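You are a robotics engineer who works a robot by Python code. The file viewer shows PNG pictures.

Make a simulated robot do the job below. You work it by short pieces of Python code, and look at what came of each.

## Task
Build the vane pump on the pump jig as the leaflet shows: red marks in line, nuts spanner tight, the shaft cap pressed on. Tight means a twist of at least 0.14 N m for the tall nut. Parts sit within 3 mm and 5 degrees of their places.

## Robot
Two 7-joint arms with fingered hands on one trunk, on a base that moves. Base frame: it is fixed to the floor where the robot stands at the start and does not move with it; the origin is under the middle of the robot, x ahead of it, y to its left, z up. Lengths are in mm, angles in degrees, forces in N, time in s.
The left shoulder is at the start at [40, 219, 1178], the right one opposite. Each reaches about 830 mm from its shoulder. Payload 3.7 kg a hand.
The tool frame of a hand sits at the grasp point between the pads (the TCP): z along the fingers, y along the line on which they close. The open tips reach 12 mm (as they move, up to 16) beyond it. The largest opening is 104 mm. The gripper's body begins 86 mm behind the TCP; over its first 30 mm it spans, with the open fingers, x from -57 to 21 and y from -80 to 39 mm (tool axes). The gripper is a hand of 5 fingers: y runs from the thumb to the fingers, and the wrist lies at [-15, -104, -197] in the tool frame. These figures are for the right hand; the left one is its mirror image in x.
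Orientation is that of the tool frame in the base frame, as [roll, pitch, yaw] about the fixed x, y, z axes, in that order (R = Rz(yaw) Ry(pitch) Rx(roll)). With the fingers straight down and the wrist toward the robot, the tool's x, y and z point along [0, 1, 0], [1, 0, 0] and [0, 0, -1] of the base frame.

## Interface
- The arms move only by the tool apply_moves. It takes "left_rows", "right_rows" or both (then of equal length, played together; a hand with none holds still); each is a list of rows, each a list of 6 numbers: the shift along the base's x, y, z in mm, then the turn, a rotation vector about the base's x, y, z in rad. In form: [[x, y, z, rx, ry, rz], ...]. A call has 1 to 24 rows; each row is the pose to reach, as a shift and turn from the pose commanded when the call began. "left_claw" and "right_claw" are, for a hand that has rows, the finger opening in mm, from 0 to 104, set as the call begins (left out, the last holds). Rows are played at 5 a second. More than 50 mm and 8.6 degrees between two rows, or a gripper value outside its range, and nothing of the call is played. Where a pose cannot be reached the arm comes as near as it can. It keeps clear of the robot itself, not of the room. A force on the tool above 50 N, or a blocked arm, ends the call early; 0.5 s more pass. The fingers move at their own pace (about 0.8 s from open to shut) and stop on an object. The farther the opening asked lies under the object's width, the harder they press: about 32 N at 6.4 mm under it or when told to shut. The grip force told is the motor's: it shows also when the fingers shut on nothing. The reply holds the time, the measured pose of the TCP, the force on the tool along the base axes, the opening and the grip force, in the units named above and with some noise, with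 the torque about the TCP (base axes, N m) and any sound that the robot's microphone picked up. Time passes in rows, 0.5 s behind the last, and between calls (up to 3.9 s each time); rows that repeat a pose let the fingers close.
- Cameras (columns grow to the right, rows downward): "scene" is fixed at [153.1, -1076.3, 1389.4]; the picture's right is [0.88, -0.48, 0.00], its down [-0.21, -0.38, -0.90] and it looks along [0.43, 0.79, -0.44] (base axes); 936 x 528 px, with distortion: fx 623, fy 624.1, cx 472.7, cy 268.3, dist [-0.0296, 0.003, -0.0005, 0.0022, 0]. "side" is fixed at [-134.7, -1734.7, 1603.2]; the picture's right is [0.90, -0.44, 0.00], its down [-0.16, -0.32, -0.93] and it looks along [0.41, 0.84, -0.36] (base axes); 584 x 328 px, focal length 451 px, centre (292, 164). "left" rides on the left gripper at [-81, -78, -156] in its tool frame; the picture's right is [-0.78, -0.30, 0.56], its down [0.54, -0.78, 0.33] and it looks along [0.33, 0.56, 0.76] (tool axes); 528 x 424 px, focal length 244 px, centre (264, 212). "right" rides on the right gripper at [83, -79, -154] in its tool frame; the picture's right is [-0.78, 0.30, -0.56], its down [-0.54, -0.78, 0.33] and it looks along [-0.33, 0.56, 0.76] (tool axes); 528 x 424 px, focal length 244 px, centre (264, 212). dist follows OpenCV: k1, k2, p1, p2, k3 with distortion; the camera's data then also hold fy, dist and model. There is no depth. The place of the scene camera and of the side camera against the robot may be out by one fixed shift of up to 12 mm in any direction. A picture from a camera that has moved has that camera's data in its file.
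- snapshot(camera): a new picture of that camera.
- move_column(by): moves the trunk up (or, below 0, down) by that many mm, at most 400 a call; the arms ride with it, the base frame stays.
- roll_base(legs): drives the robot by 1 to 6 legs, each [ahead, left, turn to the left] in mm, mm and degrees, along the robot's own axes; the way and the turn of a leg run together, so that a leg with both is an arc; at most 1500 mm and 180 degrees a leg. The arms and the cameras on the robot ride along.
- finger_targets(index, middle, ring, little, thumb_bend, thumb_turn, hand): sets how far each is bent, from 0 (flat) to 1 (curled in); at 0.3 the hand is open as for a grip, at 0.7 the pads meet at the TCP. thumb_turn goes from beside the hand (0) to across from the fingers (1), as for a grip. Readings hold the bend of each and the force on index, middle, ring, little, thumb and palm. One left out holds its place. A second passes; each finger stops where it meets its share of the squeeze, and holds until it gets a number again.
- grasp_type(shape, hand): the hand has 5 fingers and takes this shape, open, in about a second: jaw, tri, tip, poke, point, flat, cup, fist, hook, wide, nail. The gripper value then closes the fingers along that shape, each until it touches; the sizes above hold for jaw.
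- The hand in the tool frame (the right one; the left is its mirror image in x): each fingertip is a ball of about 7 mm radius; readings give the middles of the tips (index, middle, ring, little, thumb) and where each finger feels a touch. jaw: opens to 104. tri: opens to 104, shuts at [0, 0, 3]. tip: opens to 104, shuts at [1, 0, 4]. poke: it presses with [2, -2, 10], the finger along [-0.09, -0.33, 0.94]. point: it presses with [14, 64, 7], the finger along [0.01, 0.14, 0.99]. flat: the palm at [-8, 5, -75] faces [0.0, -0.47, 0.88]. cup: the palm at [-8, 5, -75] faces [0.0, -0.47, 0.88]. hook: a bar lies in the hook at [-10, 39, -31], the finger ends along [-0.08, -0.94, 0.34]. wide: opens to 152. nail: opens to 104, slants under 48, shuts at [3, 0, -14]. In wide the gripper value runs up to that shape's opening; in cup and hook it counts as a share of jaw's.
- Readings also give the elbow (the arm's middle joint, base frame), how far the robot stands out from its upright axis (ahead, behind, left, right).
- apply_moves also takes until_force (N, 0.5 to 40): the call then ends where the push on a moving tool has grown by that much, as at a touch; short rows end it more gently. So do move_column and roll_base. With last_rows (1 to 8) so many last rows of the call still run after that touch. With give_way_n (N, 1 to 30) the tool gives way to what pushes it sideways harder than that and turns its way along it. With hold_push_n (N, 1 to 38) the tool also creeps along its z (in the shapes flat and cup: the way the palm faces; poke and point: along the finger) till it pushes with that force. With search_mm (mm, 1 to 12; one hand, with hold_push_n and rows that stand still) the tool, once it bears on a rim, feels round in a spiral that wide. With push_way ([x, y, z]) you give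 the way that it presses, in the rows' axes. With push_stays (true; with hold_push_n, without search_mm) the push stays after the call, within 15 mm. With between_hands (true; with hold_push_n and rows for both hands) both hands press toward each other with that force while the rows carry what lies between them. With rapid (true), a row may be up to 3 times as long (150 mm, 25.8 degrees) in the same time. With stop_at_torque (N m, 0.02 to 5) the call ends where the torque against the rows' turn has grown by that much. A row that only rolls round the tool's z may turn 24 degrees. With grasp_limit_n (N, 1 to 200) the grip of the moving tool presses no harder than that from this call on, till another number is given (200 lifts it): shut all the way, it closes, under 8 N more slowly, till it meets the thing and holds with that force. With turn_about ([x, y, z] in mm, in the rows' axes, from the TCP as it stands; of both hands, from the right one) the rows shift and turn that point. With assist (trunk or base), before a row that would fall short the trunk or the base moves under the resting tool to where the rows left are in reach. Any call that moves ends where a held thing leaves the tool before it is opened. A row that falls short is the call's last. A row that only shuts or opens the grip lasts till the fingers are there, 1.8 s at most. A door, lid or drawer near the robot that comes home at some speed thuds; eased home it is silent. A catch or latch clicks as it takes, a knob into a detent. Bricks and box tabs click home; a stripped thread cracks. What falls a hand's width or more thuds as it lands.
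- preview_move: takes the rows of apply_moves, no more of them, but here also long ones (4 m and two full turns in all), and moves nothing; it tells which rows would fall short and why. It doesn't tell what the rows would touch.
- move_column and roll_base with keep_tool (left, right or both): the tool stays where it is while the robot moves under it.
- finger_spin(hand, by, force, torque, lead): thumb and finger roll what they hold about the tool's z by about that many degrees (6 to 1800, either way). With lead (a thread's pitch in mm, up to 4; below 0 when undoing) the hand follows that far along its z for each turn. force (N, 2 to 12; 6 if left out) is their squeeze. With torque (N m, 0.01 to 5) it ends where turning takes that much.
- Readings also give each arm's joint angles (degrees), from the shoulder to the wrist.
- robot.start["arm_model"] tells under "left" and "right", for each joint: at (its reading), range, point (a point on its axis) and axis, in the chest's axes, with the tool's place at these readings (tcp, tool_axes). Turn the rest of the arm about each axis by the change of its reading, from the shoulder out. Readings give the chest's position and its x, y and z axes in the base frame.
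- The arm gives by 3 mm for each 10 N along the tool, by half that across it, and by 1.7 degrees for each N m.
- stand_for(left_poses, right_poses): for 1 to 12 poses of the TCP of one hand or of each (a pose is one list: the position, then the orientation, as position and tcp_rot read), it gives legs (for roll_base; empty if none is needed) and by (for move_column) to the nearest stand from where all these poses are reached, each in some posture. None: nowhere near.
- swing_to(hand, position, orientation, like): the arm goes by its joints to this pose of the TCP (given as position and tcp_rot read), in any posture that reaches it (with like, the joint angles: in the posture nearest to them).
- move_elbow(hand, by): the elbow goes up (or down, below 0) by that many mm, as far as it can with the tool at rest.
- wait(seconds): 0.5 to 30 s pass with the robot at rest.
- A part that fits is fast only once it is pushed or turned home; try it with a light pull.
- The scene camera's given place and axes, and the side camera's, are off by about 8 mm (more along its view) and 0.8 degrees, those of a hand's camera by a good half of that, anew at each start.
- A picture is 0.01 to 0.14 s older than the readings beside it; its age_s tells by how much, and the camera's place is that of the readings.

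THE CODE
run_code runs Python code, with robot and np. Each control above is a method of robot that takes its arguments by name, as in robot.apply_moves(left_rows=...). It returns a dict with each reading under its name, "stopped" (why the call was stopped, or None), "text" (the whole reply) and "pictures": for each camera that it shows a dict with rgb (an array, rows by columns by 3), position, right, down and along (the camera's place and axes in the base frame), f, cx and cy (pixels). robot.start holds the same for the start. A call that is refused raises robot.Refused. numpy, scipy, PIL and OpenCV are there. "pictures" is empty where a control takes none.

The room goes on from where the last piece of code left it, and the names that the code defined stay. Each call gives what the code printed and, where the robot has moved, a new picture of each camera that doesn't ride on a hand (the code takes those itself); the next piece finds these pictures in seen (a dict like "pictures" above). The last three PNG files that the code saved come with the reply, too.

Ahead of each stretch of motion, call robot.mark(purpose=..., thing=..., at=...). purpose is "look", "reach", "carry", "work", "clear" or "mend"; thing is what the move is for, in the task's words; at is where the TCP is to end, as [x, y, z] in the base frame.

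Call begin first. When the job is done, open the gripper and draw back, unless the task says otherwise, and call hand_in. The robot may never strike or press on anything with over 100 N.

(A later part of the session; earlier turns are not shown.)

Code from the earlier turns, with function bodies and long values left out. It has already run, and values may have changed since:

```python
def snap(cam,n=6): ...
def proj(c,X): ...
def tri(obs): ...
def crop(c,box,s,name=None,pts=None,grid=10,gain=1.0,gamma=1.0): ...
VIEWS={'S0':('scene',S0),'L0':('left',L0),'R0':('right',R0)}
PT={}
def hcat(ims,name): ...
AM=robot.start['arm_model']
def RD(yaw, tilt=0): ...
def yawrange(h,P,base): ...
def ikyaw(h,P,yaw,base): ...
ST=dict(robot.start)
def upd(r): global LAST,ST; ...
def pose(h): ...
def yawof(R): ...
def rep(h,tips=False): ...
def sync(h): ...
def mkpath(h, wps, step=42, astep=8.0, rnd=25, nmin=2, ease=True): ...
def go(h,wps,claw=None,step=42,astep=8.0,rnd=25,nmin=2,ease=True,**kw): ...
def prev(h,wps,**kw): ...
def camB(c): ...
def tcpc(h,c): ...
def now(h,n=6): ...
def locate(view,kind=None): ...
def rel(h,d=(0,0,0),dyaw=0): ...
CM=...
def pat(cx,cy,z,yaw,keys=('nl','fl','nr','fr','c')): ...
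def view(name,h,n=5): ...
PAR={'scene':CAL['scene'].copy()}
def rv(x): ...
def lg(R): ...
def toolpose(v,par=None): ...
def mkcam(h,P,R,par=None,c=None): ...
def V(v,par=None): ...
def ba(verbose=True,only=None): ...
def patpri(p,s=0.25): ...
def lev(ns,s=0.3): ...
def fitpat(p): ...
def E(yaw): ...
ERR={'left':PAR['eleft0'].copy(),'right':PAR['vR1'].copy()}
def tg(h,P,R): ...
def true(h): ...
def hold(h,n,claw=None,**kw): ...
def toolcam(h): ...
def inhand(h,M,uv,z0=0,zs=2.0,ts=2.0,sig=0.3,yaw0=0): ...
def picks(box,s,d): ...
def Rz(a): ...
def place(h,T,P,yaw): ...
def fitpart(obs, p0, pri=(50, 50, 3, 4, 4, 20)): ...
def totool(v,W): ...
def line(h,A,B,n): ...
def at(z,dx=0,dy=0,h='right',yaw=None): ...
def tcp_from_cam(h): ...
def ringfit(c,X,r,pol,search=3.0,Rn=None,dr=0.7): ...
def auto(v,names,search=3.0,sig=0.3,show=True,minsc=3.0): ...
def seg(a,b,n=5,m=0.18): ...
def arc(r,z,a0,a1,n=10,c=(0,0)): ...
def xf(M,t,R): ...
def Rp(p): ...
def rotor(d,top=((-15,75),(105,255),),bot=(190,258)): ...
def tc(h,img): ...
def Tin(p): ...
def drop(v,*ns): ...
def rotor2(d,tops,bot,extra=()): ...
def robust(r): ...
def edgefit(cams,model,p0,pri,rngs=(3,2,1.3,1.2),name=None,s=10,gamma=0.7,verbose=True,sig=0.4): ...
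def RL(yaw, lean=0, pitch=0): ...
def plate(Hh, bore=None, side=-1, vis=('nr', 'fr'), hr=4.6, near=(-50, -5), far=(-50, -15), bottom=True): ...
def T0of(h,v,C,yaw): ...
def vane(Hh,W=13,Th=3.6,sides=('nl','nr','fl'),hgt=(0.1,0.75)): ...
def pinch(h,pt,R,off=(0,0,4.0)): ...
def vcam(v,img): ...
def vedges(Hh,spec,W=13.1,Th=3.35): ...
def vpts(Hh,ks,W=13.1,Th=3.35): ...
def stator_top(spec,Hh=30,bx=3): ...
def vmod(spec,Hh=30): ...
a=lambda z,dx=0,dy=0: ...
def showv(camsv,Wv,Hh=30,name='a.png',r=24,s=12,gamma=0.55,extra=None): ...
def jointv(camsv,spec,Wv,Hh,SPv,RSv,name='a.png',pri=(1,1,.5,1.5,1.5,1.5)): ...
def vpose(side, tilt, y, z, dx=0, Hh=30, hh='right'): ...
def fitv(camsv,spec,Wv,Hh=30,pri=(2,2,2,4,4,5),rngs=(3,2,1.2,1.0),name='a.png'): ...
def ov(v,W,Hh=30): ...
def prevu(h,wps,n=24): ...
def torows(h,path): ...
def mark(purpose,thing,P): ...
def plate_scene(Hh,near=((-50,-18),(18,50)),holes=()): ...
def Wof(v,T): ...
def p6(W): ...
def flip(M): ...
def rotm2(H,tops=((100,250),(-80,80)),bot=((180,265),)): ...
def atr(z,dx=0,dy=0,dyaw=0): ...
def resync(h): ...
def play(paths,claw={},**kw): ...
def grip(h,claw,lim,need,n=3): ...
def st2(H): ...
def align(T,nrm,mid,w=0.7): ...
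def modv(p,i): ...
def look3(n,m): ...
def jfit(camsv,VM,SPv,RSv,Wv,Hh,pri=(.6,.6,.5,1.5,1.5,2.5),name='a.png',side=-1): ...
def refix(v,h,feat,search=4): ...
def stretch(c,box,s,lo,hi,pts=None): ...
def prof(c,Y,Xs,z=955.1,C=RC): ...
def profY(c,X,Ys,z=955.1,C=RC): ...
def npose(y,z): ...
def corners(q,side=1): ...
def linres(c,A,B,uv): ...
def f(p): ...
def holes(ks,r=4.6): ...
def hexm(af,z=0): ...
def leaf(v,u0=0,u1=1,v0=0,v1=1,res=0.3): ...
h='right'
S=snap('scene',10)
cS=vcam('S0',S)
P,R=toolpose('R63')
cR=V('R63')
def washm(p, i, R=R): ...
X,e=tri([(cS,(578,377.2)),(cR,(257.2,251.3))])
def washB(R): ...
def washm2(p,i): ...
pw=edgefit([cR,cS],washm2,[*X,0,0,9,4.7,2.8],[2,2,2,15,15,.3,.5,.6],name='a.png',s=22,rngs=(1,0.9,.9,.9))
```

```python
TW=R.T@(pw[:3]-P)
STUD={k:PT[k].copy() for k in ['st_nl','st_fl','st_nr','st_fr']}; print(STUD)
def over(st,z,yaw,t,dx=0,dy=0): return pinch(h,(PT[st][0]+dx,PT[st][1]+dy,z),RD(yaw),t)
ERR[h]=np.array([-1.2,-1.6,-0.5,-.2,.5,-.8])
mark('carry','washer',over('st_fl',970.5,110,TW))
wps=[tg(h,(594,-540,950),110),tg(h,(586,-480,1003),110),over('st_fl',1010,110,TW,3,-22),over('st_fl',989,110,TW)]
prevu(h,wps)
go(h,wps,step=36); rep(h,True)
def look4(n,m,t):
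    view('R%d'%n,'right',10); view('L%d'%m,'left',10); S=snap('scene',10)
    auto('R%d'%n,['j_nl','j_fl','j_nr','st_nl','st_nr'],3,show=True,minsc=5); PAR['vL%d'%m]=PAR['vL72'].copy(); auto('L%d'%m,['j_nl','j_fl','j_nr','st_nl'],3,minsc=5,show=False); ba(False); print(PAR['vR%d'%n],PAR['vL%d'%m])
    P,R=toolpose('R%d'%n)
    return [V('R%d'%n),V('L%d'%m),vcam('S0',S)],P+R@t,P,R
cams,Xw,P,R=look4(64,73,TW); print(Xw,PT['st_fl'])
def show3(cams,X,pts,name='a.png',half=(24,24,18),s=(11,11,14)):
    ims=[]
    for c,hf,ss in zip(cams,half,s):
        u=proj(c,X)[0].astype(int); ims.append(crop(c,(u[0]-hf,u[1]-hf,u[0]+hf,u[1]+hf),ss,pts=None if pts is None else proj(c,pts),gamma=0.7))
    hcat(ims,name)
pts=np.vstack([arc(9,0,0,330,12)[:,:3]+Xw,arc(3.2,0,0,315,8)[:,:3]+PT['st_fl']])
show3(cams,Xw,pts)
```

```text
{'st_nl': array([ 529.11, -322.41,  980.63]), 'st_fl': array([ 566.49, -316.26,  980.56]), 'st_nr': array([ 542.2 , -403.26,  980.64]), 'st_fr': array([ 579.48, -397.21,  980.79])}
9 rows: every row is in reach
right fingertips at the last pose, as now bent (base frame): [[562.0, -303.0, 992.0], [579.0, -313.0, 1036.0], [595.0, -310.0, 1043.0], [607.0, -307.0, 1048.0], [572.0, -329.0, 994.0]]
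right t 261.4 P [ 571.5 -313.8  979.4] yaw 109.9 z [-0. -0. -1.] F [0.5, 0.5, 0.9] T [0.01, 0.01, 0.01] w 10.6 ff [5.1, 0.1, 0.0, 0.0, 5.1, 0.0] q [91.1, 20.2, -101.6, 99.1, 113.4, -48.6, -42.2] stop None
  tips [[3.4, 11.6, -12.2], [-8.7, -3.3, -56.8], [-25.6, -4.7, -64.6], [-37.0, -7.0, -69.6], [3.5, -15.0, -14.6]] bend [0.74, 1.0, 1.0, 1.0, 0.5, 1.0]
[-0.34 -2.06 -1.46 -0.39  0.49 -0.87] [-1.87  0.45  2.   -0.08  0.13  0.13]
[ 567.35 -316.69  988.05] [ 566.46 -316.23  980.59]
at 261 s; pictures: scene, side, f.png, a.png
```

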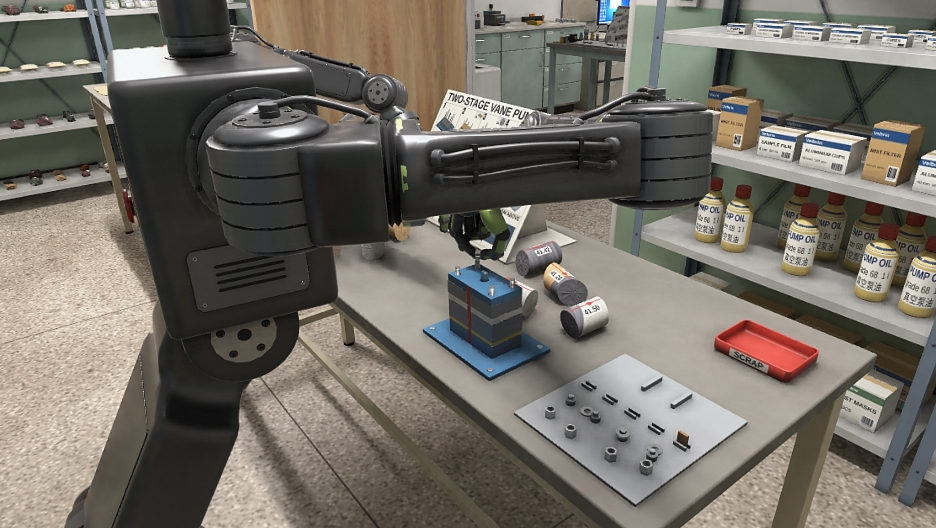

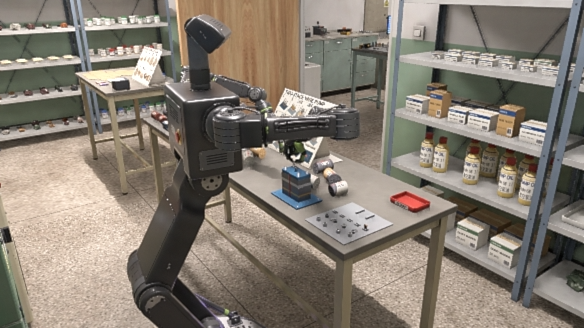

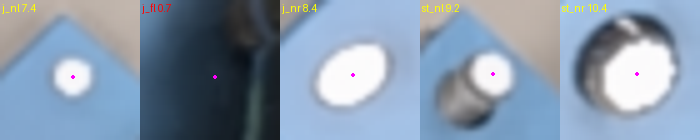

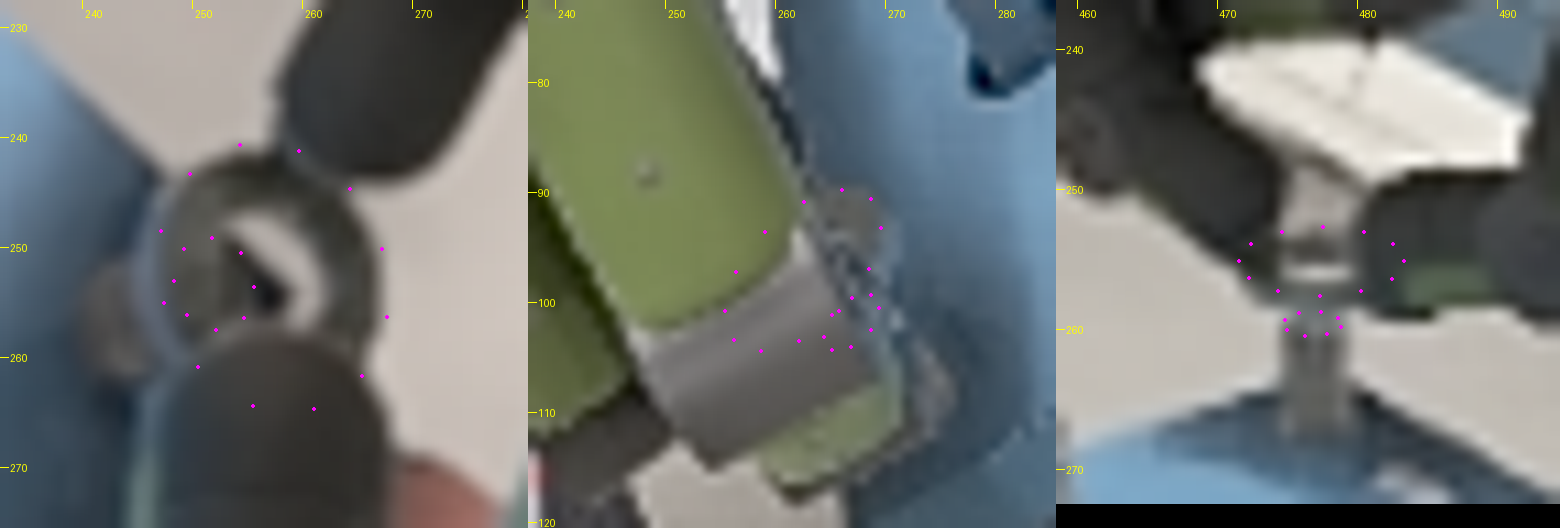

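```python
WD=pw[5:8].copy()
def washfit(cR,R,X,name=None,sz=0.3,extra=None):
    def m(p,i):
        B=rv([p[3],p[4],0])@washB(R); ro,ri,t=WD
        M=np.vstack([arc(ro,0,-90,-50,4),arc(ro,0,150,220,7),arc(ri,0,150,290,8),arc(ro,-t,-15,45,4)]) if i==0 else np.vstack([arc(ro,0,185,235,4),arc(ri,0,-10,70,4),arc(ro,0,-30,50,5)])
        return xf(M,p[:3],B)
    return edgefit([cR]+([] if extra is None else [extra]),m,[*X,0,0],[2,2,sz,4,4],name=name,s=18,rngs=(1.5,1.1,.9,.9))
q=washfit(cams[0],R,Xw,'a.png'); TW2=R.T@(q[:3]-P); print(TW,TW2)
ERR[h]=PAR['vR64'].copy(); TW=(TW+TW2)/2
go(h,[over('st_fl',985.5,110,TW),over('st_fl',971.5,110,TW)],step=5,rnd=0,until_force=1.5); rep(h,True); print(true(h)[0]+true(h)[1]@TW)
```

```text
edgefit [ 567.4  -317.49  988.02   -3.24    0.01] 
   sd [0.18 0.27 0.3  2.66 2.55] rms px 0.31
[ 3.62 -1.57 -9.  ] [ 3.85 -2.34 -8.97]
ENDED EARLY stopped in row 5 (right hand): the force on the tool changed by as much as was asked; the commanded pose now lies on the row's line, as far along as the tool got
right t 263.3 P [ 568.  -312.4  962.5] yaw 109.9 z [-0. -0. -1.] F [-1.2, 0.4, 1.0] T [-0.01, 0.01, -0.02] w 9.8 ff [5.5, 0.0, 0.1, 0.1, 5.6, 0.0] q [89.3, 19.8, -102.4, 98.5, 111.8, -47.5, -42.6] stop stopped in row 5 (right hand): the force on the tool changed by as much as was asked; the commanded pose now lies on the row's line, as far along as the tool got
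  tips [[3.0, 11.8, -12.9], [-8.7, -3.3, -56.8], [-25.1, -3.6, -63.9], [-37.2, -6.1, -68.4], [2.5, -15.0, -13.3]] bend [0.74, 1.0, 1.0, 1.0, 0.5, 1.0]
[ 566.46 -316.23  971.8 ]
at 263 s; pictures: scene, side, a.png
```

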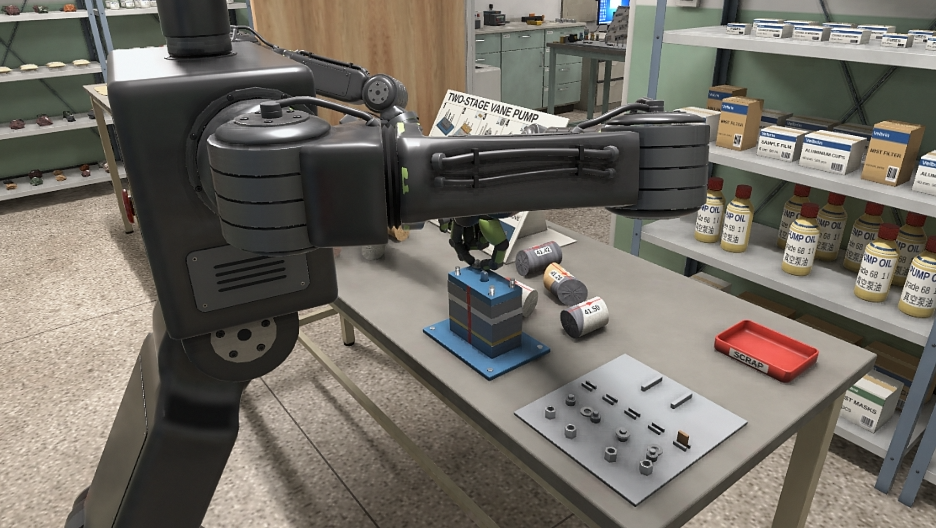

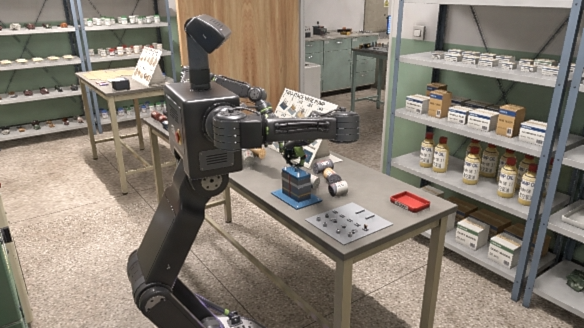

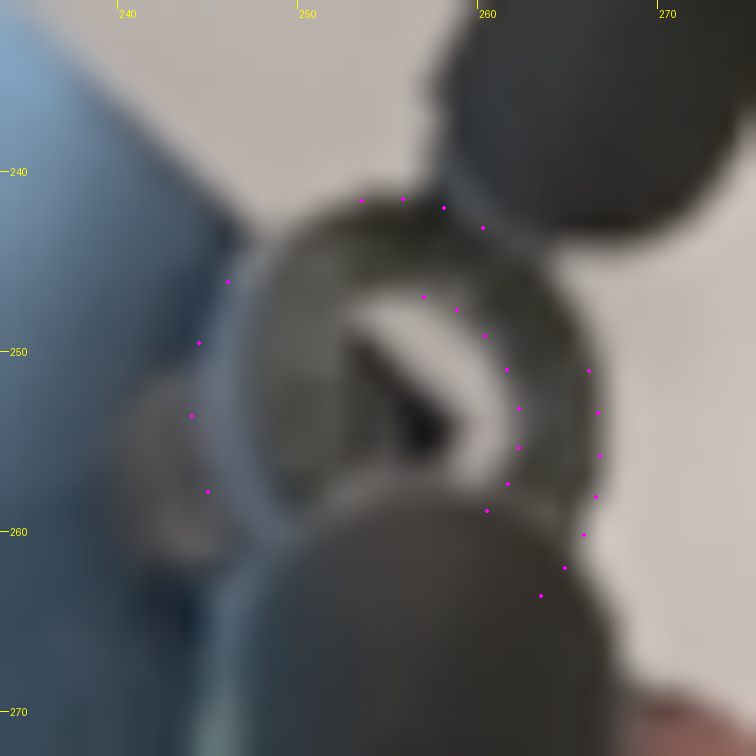

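```python
cams,Xw,P,R=look4(65,74,TW); print(Xw,PT['st_fl'])
pts=np.vstack([arc(9,0,0,330,12)[:,:3]+[*PT['st_fl'][:2],970.6],arc(3.2,0,0,315,8)[:,:3]+PT['st_fl']])
show3(cams,Xw,pts,half=(28,28,18),s=(10,10,15))
show3(cams,Xw,None,'b.png',half=(28,28,18),s=(10,10,15))
```

```text
[-0.74 -1.95 -1.67 -0.58  0.5  -0.93] [-1.92  0.48  2.04 -0.09  0.13  0.13]
[ 566.05 -316.09  971.59] [ 566.42 -316.23  980.61]
at 263 s; pictures: f.png, a.png, b.png
```

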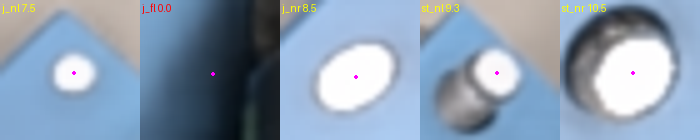

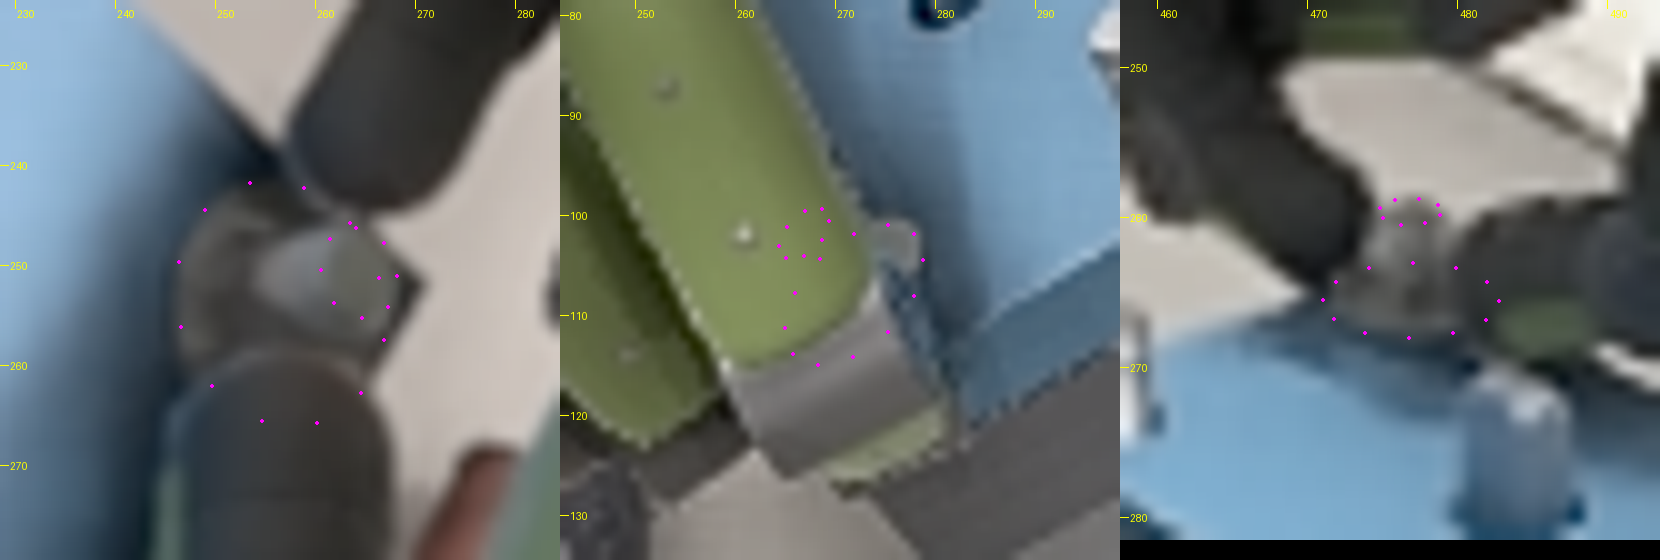

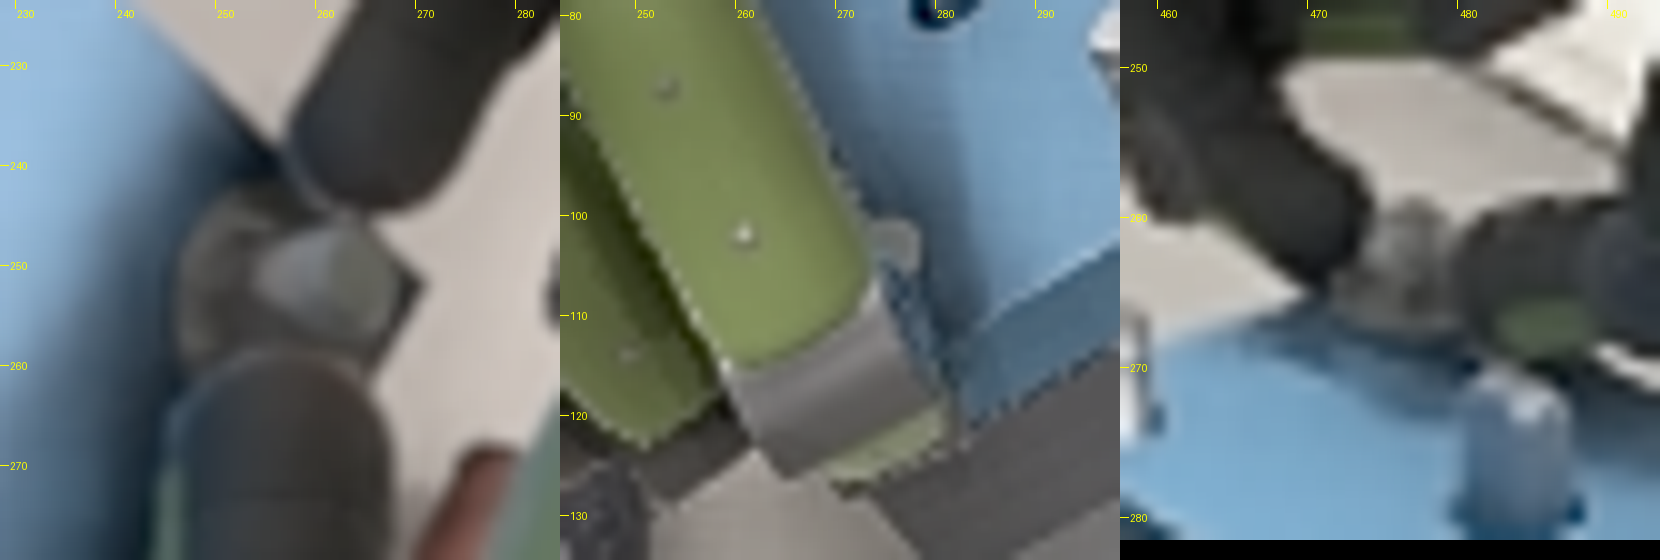

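```python
ERR[h]=PAR['vR65'].copy()
P61,R61=toolpose('R61') if 'vR61' in PAR else (CM['R61'][0]+PAR['vR60'][:3],rv(PAR['vR60'][3:])@CM['R61'][1])
PAR.setdefault('vR61',PAR['vR60'].copy())
X,e=tri([(cS,(550.9,379.8)),(V('R61'),(280.3,216.2))]); print('index DIP side in tool',R61.T@(X-P61),e)
mark('clear','washer',rel(h,(0,0,30)))
hold(h,2,claw=27); rep(h,True)
go(h,[rel(h,(0,0,34))],step=18,ease=False)
ERR[h]=np.array([-1.6,-1.6,0.3,-.3,.5,-.8])
W4=PT['w4'].copy(); R4=RD(96)
mark('reach','washer',pinch(h,(W4[0],W4[1],858),R4,(2.5,0,0)))
wps=[tg(h,(584,-455,1003),105),pinch(h,(W4[0],W4[1]+8,915),R4,(2.5,0,0)),pinch(h,(W4[0],W4[1],884),R4,(2.5,0,0))]
go(h,wps,claw=28); rep(h,True)
view('R66','right',8); auto('R66',['w2','w3','w4','nut1','nut2','nut3','nut4'],4); ba(False); print(PAR['vR66'],PT['w4'])
c=V('R66'); S=snap('scene',8); cS=vcam('S0',S)
hcat([crop(c,(130,170,330,370),4,grid=20,gamma=0.8),crop(cS,(600,390,700,480),8,grid=20,gamma=0.8)],'a.png')
```

```text
index DIP side in tool [-9.46 47.22 -2.86] [array([1.7, 2.2]), array([ 2.5, -3.6])]
right t 265.6 P [ 568.4 -313.2  965.9] yaw 109.9 z [-0. -0. -1.] F [1.1, 0.0, 0.5] T [-0.02, -0.01, -0.01] w 27.0 ff [0.0, 0.0, 0.0, 0.1, 0.0, 0.0] q [89.5, 19.8, -102.2, 98.8, 111.9, -47.6, -42.2] stop None
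  tips [[2.1, 20.6, -13.5], [-8.5, -3.7, -46.7], [-24.4, -6.7, -55.8], [-35.8, -8.6, -62.2], [2.7, -22.5, -15.5]] bend [0.71, 0.93, 0.95, 0.96, 0.5, 1.0]
right t 269.5 P [ 613.1 -673.2  884.4] yaw 96.3 z [-0.  0. -1.] F [-0.2, -0.5, 0.1] T [-0.01, 0.02, -0.01] w 27.0 ff [0.0, 0.1, 0.0, 0.1, 0.0, 0.0] q [76.6, 65.0, -100.5, 88.6, 125.3, -60.5, -89.6] stop None
  tips [[2.1, 20.6, -13.5], [-8.5, -3.7, -46.7], [-24.4, -6.7, -55.8], [-35.8, -8.6, -62.2], [2.7, -22.5, -15.5]] bend [0.71, 0.93, 0.95, 0.96, 0.5, 1.0]
[-0.64 -1.09  0.23 -0.11  0.43 -0.65] [ 609.44 -674.5   867.64]
at 270 s; pictures: scene, side, f.png, a.png
```

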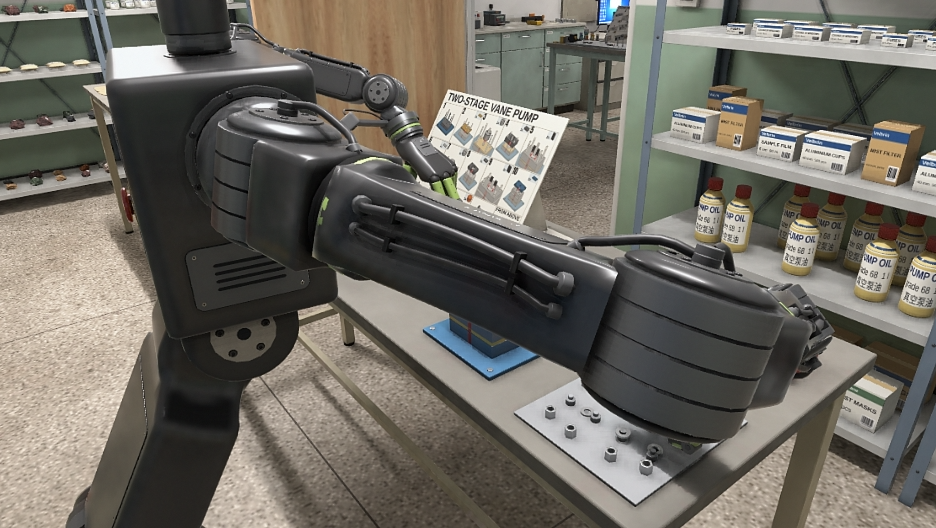

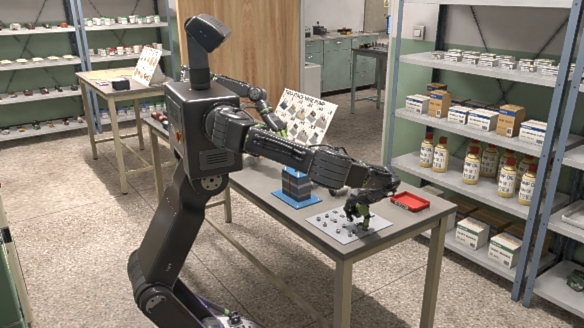

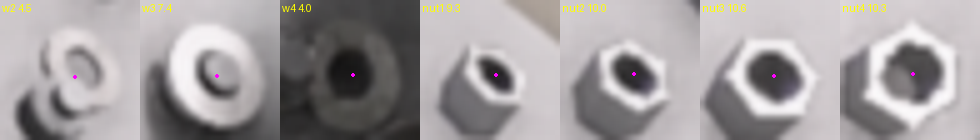

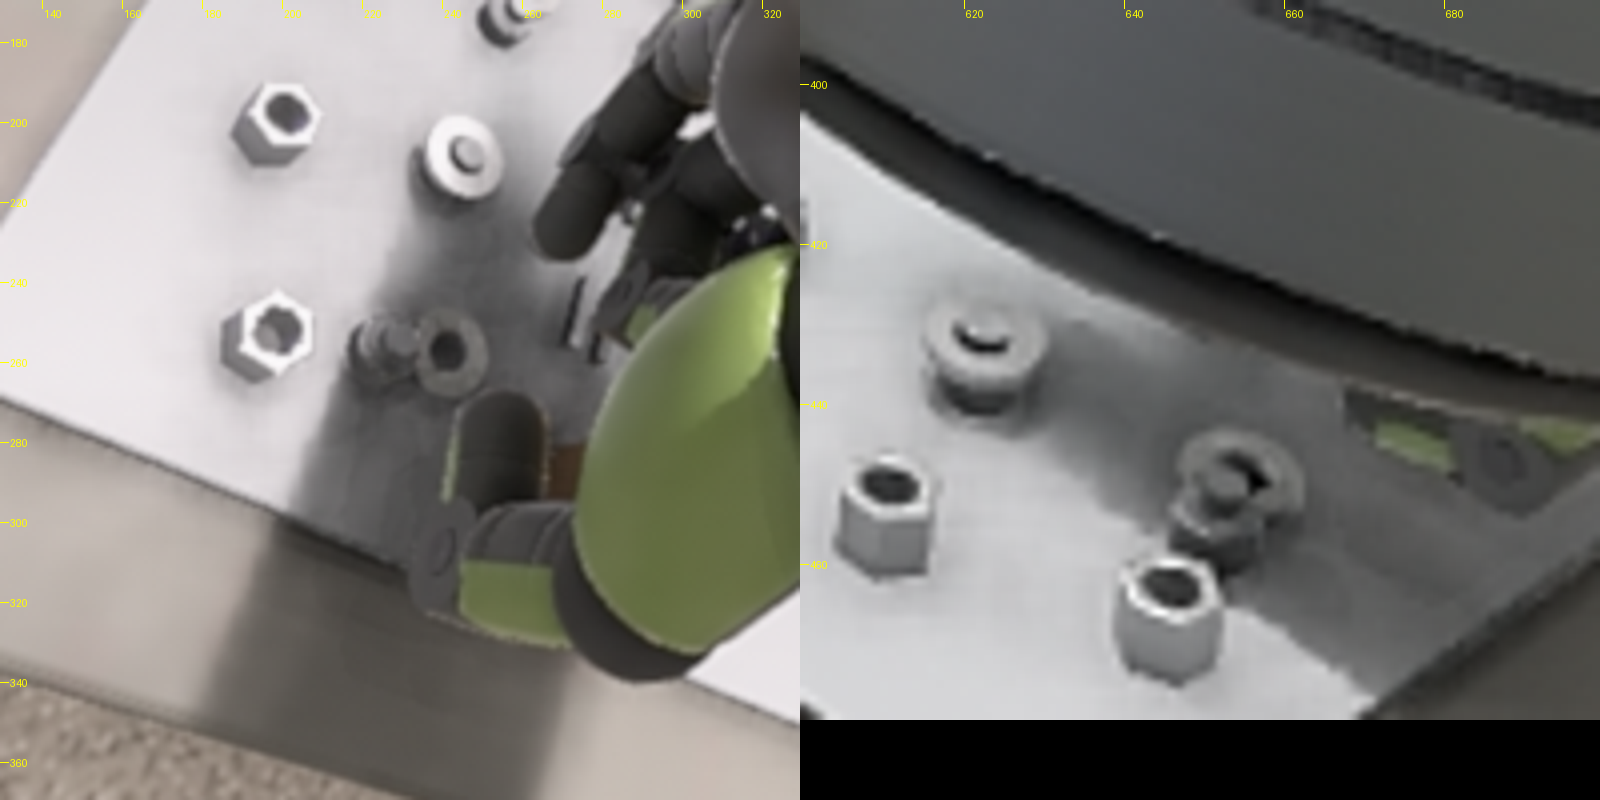

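```python
print(AM['right']['range']); ERR[h]=PAR['vR66'].copy()
def pickflat(W,Rw,x0=3.0,y0=-1.0):
    prevu(h,[pinch(h,(W[0],W[1],857),Rw,(x0,y0,0))])
    go(h,[pinch(h,(W[0],W[1],859.5),Rw,(x0,y0,0))],step=12,until_force=3); rep(h)
    z=true(h)[0][2]
    if z>861.5: print('stopped high',z); return False
    hold(h,3,hold_push_n=3); rep(h)
    hold(h,5,claw=0,grasp_limit_n=5,hold_push_n=3); rep(h,True)
    return ST[h+'_finger forces'][4]>3 and 7<ST[h+'_width']<15
ok=pickflat(PT['w4'],R4)
if ok:
    mark('carry','washer',(PT['st_nl'][0],PT['st_nl'][1],962))
    go(h,[rel(h,(0,0,32))],step=8,ease=False); rep(h,True)
view('R67','right',10); S=snap('scene',10); cS=vcam('S0',S)
hcat([crop(cS,(600,390,700,480),8,grid=20,gamma=0.7),crop(VIEWS['R67'][1],(220,210,300,300),10,grid=20,gamma=0.7)],'a.png')
```

```text
[[-66.0, 170.0], [-23.0, 147.0], [-147.0, 147.0], [2.0, 144.0], [-164.0, 164.0], [-115.0, 115.0], [-172.0, 172.0]]
2 rows: every row is in reach
right fingertips at the last pose, as now bent (base frame): [[607.0, -653.0, 871.0], [621.0, -676.0, 905.0], [638.0, -678.0, 914.0], [649.0, -679.0, 920.0], [612.0, -696.0, 873.0]]
right t 271.0 P [ 612.4 -672.7  860.7] yaw 95.9 z [-0.01 -0.   -1.  ] F [-0.1, 0.4, -0.1] T [0.01, 0.01, 0.0] w 27.0 ff [0.1, 0.0, 0.1, 0.0, 0.0, 0.1] q [73.4, 63.4, -100.4, 86.5, 125.3, -58.4, -91.3] stop None
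right t 272.1 P [ 611.9 -673.5  857.4] yaw 95.9 z [-0. -0. -1.] F [-0.3, -0.9, 3.7] T [0.03, -0.01, 0.03] w 27.9 ff [1.9, 0.0, 0.0, 0.0, 0.6, 0.1] q [73.0, 63.2, -100.3, 86.0, 125.4, -58.3, -91.7] stop None
right t 273.6 P [ 612.5 -672.3  858.3] yaw 95.9 z [-0. -0. -1.] F [-0.1, -0.7, 4.4] T [0.03, 0.04, 0.01] w 12.5 ff [7.8, 0.0, 0.0, 0.0, 6.1, 0.1] q [73.1, 63.1, -100.3, 86.1, 125.4, -58.3, -91.5] stop None
  tips [[3.0, 9.9, -13.7], [-9.3, -2.8, -47.7], [-25.2, -6.9, -56.9], [-35.2, -7.9, -62.9], [2.5, -18.6, -15.1]] bend [0.74, 0.94, 0.96, 0.97, 0.5, 1.0]
right t 274.8 P [ 612.  -672.5  889.5] yaw 95.9 z [-0. -0. -1.] F [-0.2, 1.3, -0.3] T [0.02, -0.02, -0.01] w 12.0 ff [5.0, 0.0, 0.0, 0.0, 5.1, 0.0] q [76.0, 65.4, -98.8, 89.5, 124.2, -61.1, -87.9] stop None
  tips [[3.2, 10.6, -13.9], [-8.8, -2.3, -56.9], [-25.4, -6.3, -63.9], [-37.3, -6.2, -69.4], [2.8, -18.0, -13.7]] bend [0.74, 1.0, 1.0, 1.0, 0.5, 1.0]
at 275 s; pictures: scene, side, a.png
```

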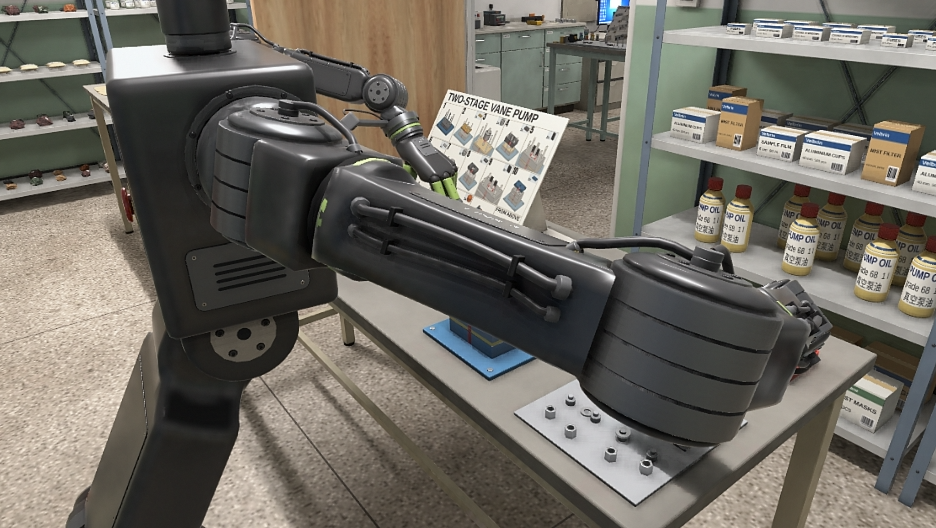

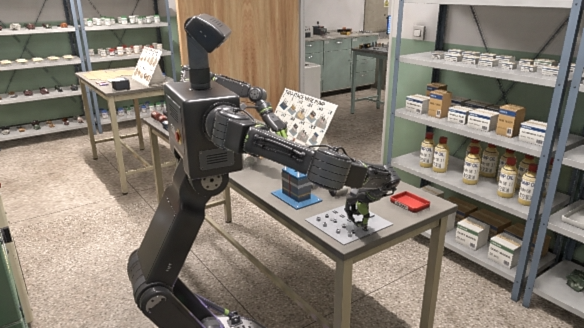

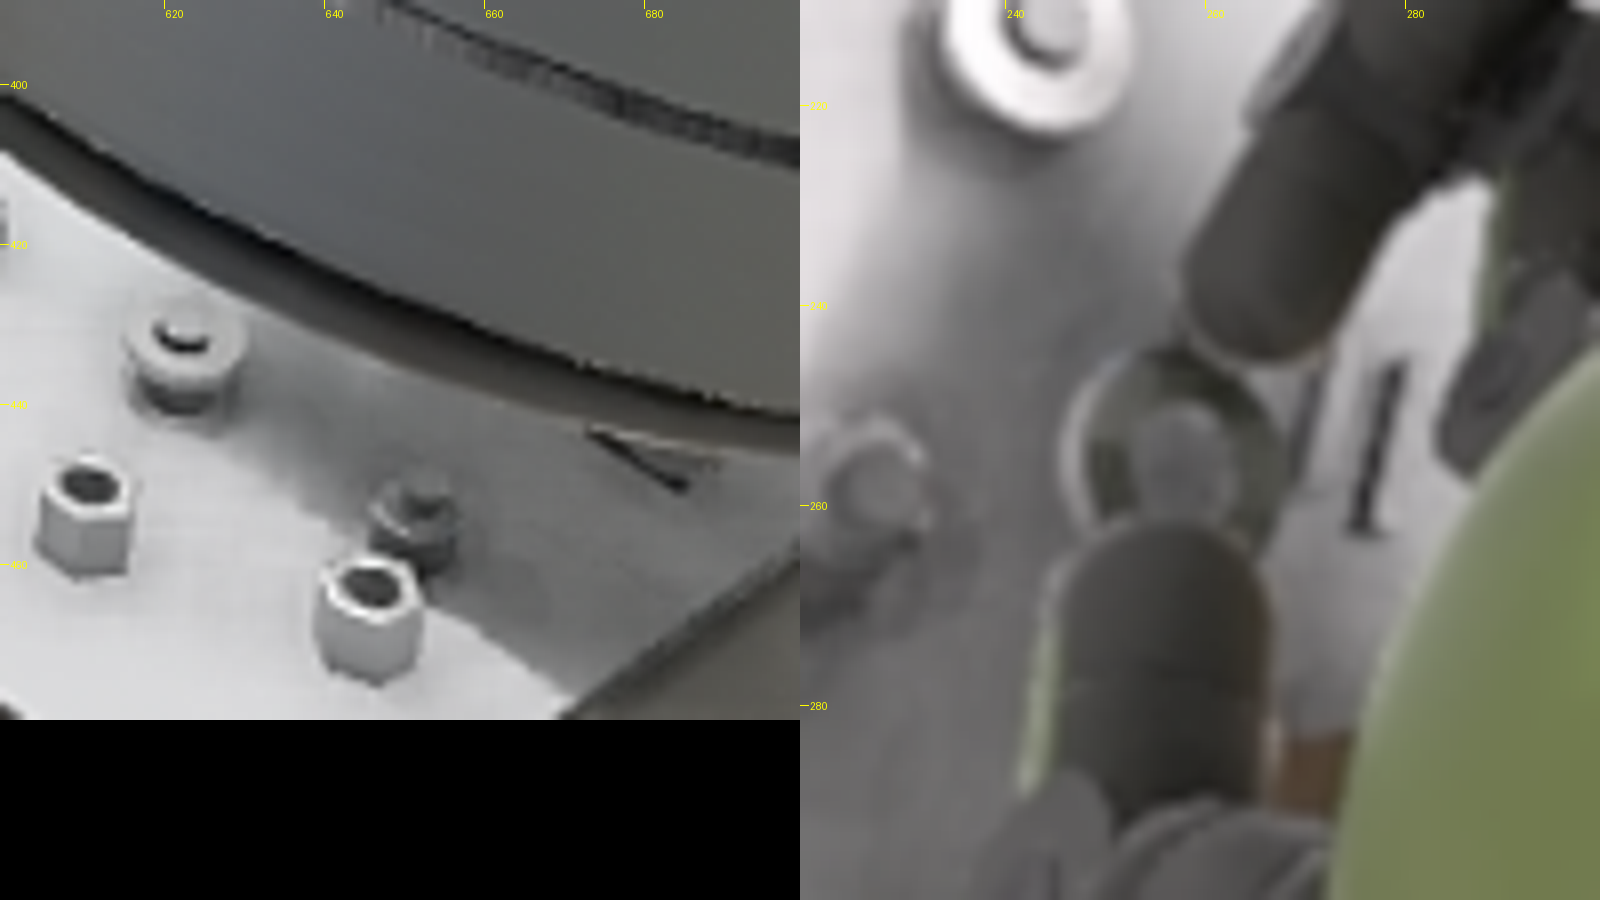

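```python
tp=np.array(ST['right_fingertips']); TW=np.array([3.0,(tp[0,1]+tp[4,1])/2,-9.3])
ERR[h]=np.array([-0.6,-1.9,-1.4,-.4,.5,-.85]); YW=86
mark('carry','washer',over('st_nl',970.5,YW,TW))
wps=[tg(h,(606,-650,945),95),tg(h,(565,-480,1005),90),over('st_nl',1010,YW,TW,3,-22),over('st_nl',990,YW,TW)]
prevu(h,wps)
go(h,wps,step=38); rep(h,True)
def look5(n,m,t,feats,lf=['j_nl','j_fl','j_nr']):
    view('R%d'%n,'right',10); view('L%d'%m,'left',10); S=snap('scene',10)
    auto('R%d'%n,feats,3,show=True,minsc=5.5); PAR['vL%d'%m]=PAR['vL74'].copy(); auto('L%d'%m,lf,3,minsc=5.5,show=False); ba(False); print(PAR['vR%d'%n],PAR['vL%d'%m])
    P,R=toolpose('R%d'%n); ERR['right']=PAR['vR%d'%n].copy()
    return [V('R%d'%n),V('L%d'%m),vcam('S0',S)],P+R@t,P,R
cams,Xw,P,R=look5(68,75,TW,['j_nl','j_nr','st_nr','st_fr']); print(Xw,PT['st_nl'])
q=washfit(cams[0],R,Xw,'b.png',sz=1.0,extra=cams[2]); print(R.T@(q[:3]-P))
pts=np.vstack([arc(9,0,0,330,12)[:,:3]+q[:3],arc(3.2,0,0,315,8)[:,:3]+PT['st_nl']])
show3(cams,Xw,pts)
```

```text
12 rows: every row is in reach
right fingertips at the last pose, as now bent (base frame): [[530.0, -309.0, 994.0], [541.0, -323.0, 1037.0], [557.0, -327.0, 1044.0], [568.0, -328.0, 1049.0], [528.0, -337.0, 994.0]]
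right t 278.3 P [ 532.6 -319.4  980.9] yaw 86.1 z [-0.  0. -1.] F [-0.8, -0.6, -0.1] T [0.02, -0.04, 0.02] w 12.2 ff [5.2, 0.0, 0.1, 0.0, 5.2, 0.0] q [92.8, 25.4, -103.7, 118.0, 80.2, -40.8, 10.1] stop None
  tips [[4.0, 9.7, -14.1], [-9.7, -1.5, -56.3], [-25.3, -4.8, -63.6], [-37.3, -6.2, -69.4], [2.0, -18.2, -14.6]] bend [0.74, 1.0, 1.0, 1.0, 0.5, 1.0]
[ 0.11 -1.81 -1.14 -0.26  0.68 -0.78] [-2.05  0.72  2.21 -0.07  0.13  0.14]
[ 529.74 -322.28  990.26] [ 528.99 -322.36  980.72]
edgefit [ 531.25 -322.04  989.32    0.21   -2.12] 
   sd [0.33 0.36 0.56 3.04 2.  ] rms px 0.29
[ 1.51 -3.35 -8.36]
at 278 s; pictures: scene, side, f.png, b.png, a.png
```

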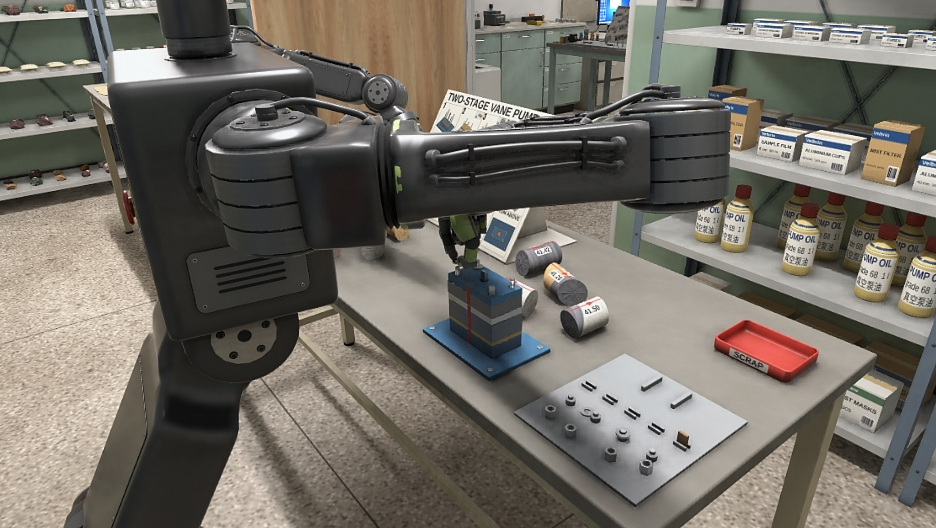

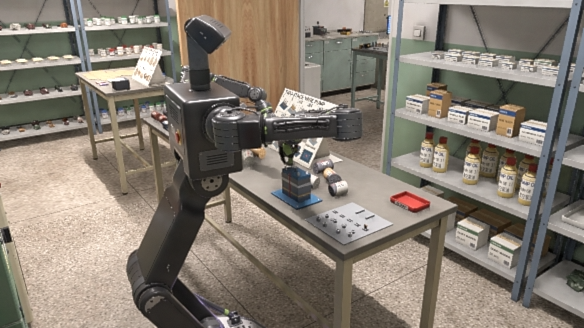

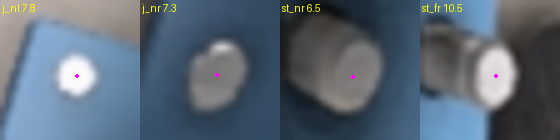

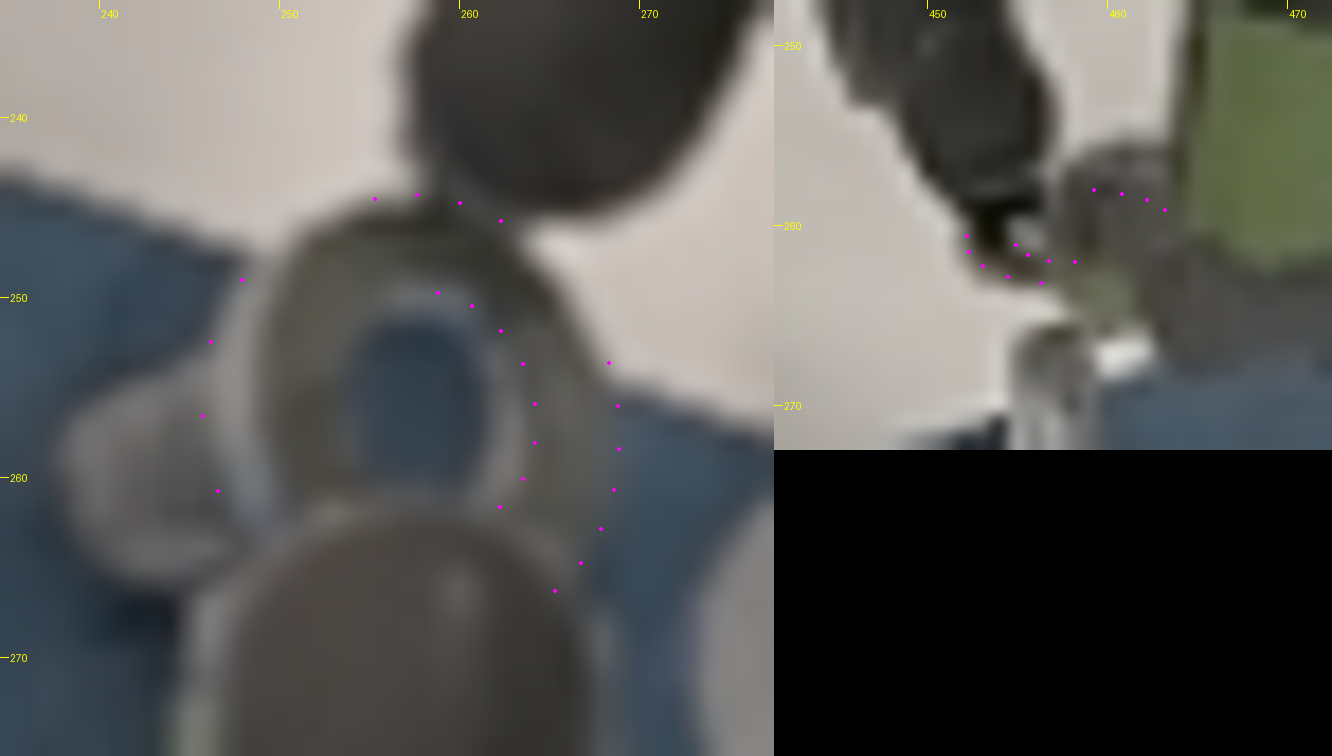

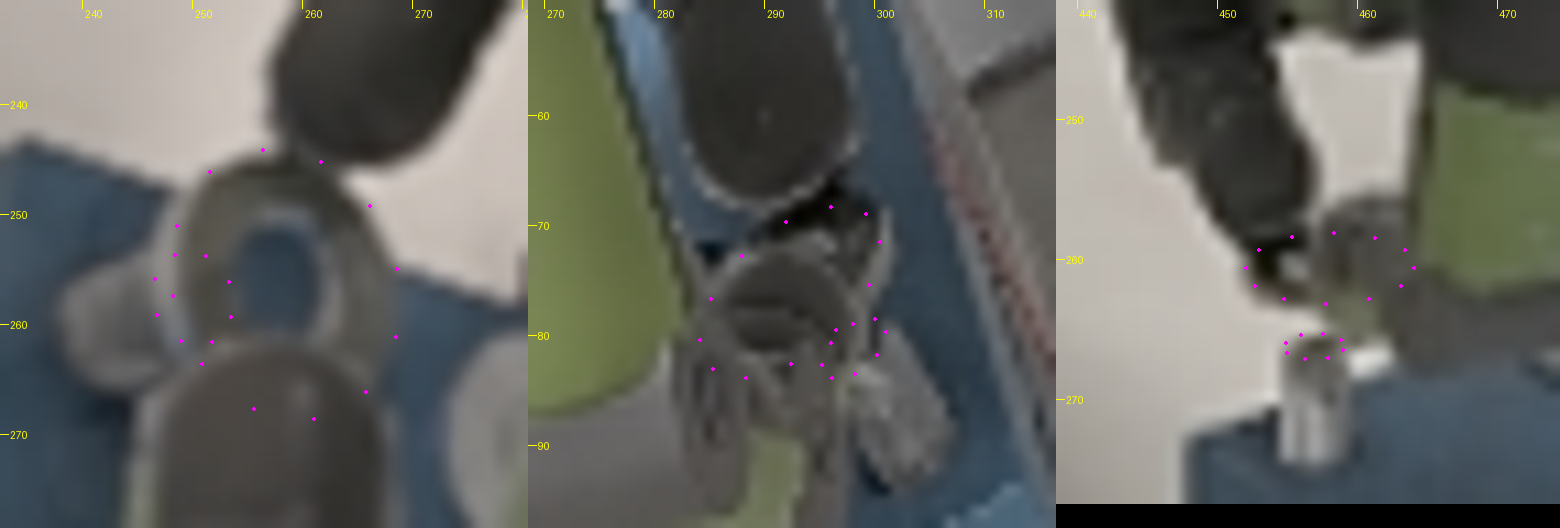

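```python
def washfit3(cams,R,X,name=None,arcsL=((20,125),),useS=True,sz=1.0,st=10):
    ro,ri,t=WD
    Ms=[np.vstack([arc(ro,0,-70,40,8),arc(ro,0,170,240,6),arc(ri,0,150,290,8),arc(ro,-t,-15,45,4),arc(ri,0,-40,40,4)]),np.vstack([arc(ro,0,a,b,8) for a,b in arcsL])]
    if useS: Ms.append(arc(ro,-t,-10,40,4))
    def m(p,i): return xf(Ms[i],p[:3],rv([p[3],p[4],0])@washB(R))
    return edgefit(cams[:len(Ms)],m,[*X,0,0],[2,2,sz,st,st],name=name,s=16,rngs=(1.6,1.2,.9,.9))
q=washfit3(cams,R,[530.5,-322.5,990],'b.png',arcsL=((25,125),),useS=False,sz=1.5); print(R.T@(q[:3]-P))
```

```text
edgefit [ 530.86 -322.49  990.42   -0.89    4.05] 
   sd [0.12 0.17 0.19 1.89 1.26] rms px 0.27
[ 1.87 -3.83 -9.46]
at 278 s; pictures: b.png
```

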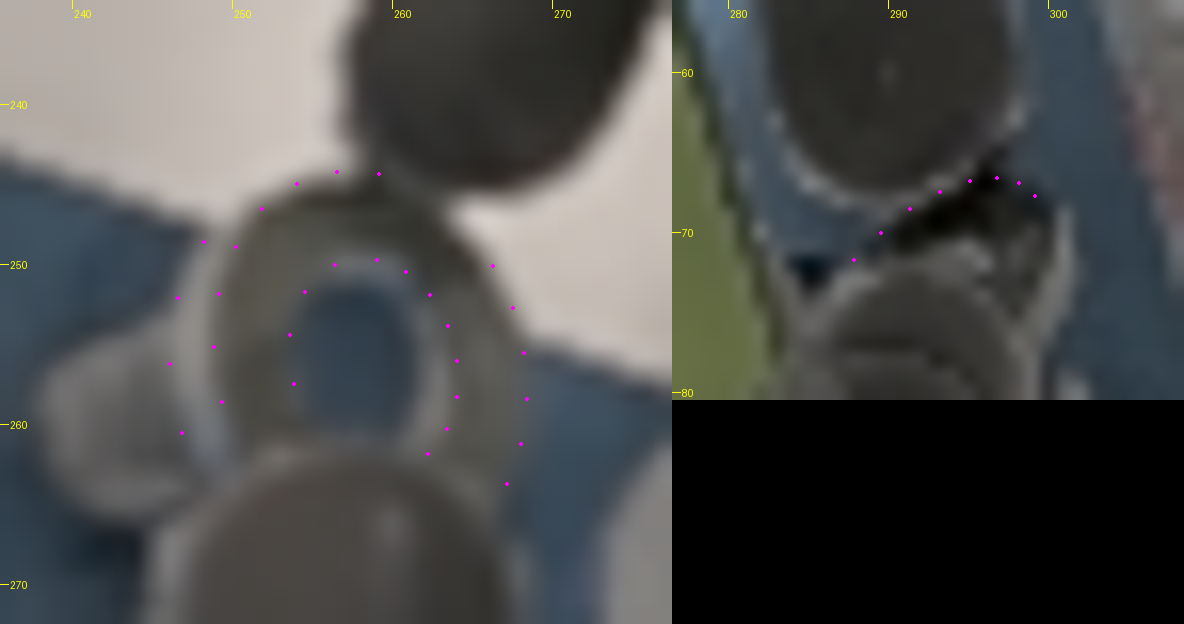

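```python
TW=R.T@(q[:3]-P)
go(h,[over('st_nl',986,YW,TW),over('st_nl',971.6,YW,TW)],step=5,rnd=0,until_force=2); rep(h,True); print(true(h)[0]+true(h)[1]@TW)
view('R69','right',6); view('L76','left',6); S=snap('scene',6)
PAR['vR69']=ERR[h].copy(); PAR['vL76']=PAR['vL75'].copy()
show3([V('R69'),V('L76'),vcam('S0',S)],PT['st_nl']-[0,0,8],None)
```

```text
ENDED EARLY stopped in row 5 (right hand): the force on the tool changed by as much as was asked; the commanded pose now lies on the row's line, as far along as the tool got
right t 279.8 P [ 530.1 -319.3  969.5] yaw 86.1 z [-0.  0. -1.] F [0.7, -0.9, 0.9] T [-0.01, 0.0, 0.01] w 12.3 ff [4.2, 0.0, 0.0, 0.1, 4.3, 0.0] q [91.4, 25.2, -104.4, 118.0, 77.8, -40.3, 11.0] stop stopped in row 5 (right hand): the force on the tool changed by as much as was asked; the commanded pose now lies on the row's line, as far along as the tool got
  tips [[4.1, 10.2, -14.2], [-9.7, -1.5, -56.3], [-25.3, -4.8, -63.6], [-37.3, -6.2, -69.4], [1.2, -17.6, -15.8]] bend [0.74, 1.0, 1.0, 1.0, 0.5, 1.0]
[ 528.99 -322.36  979.45]
at 280 s; pictures: scene, side, a.png
```

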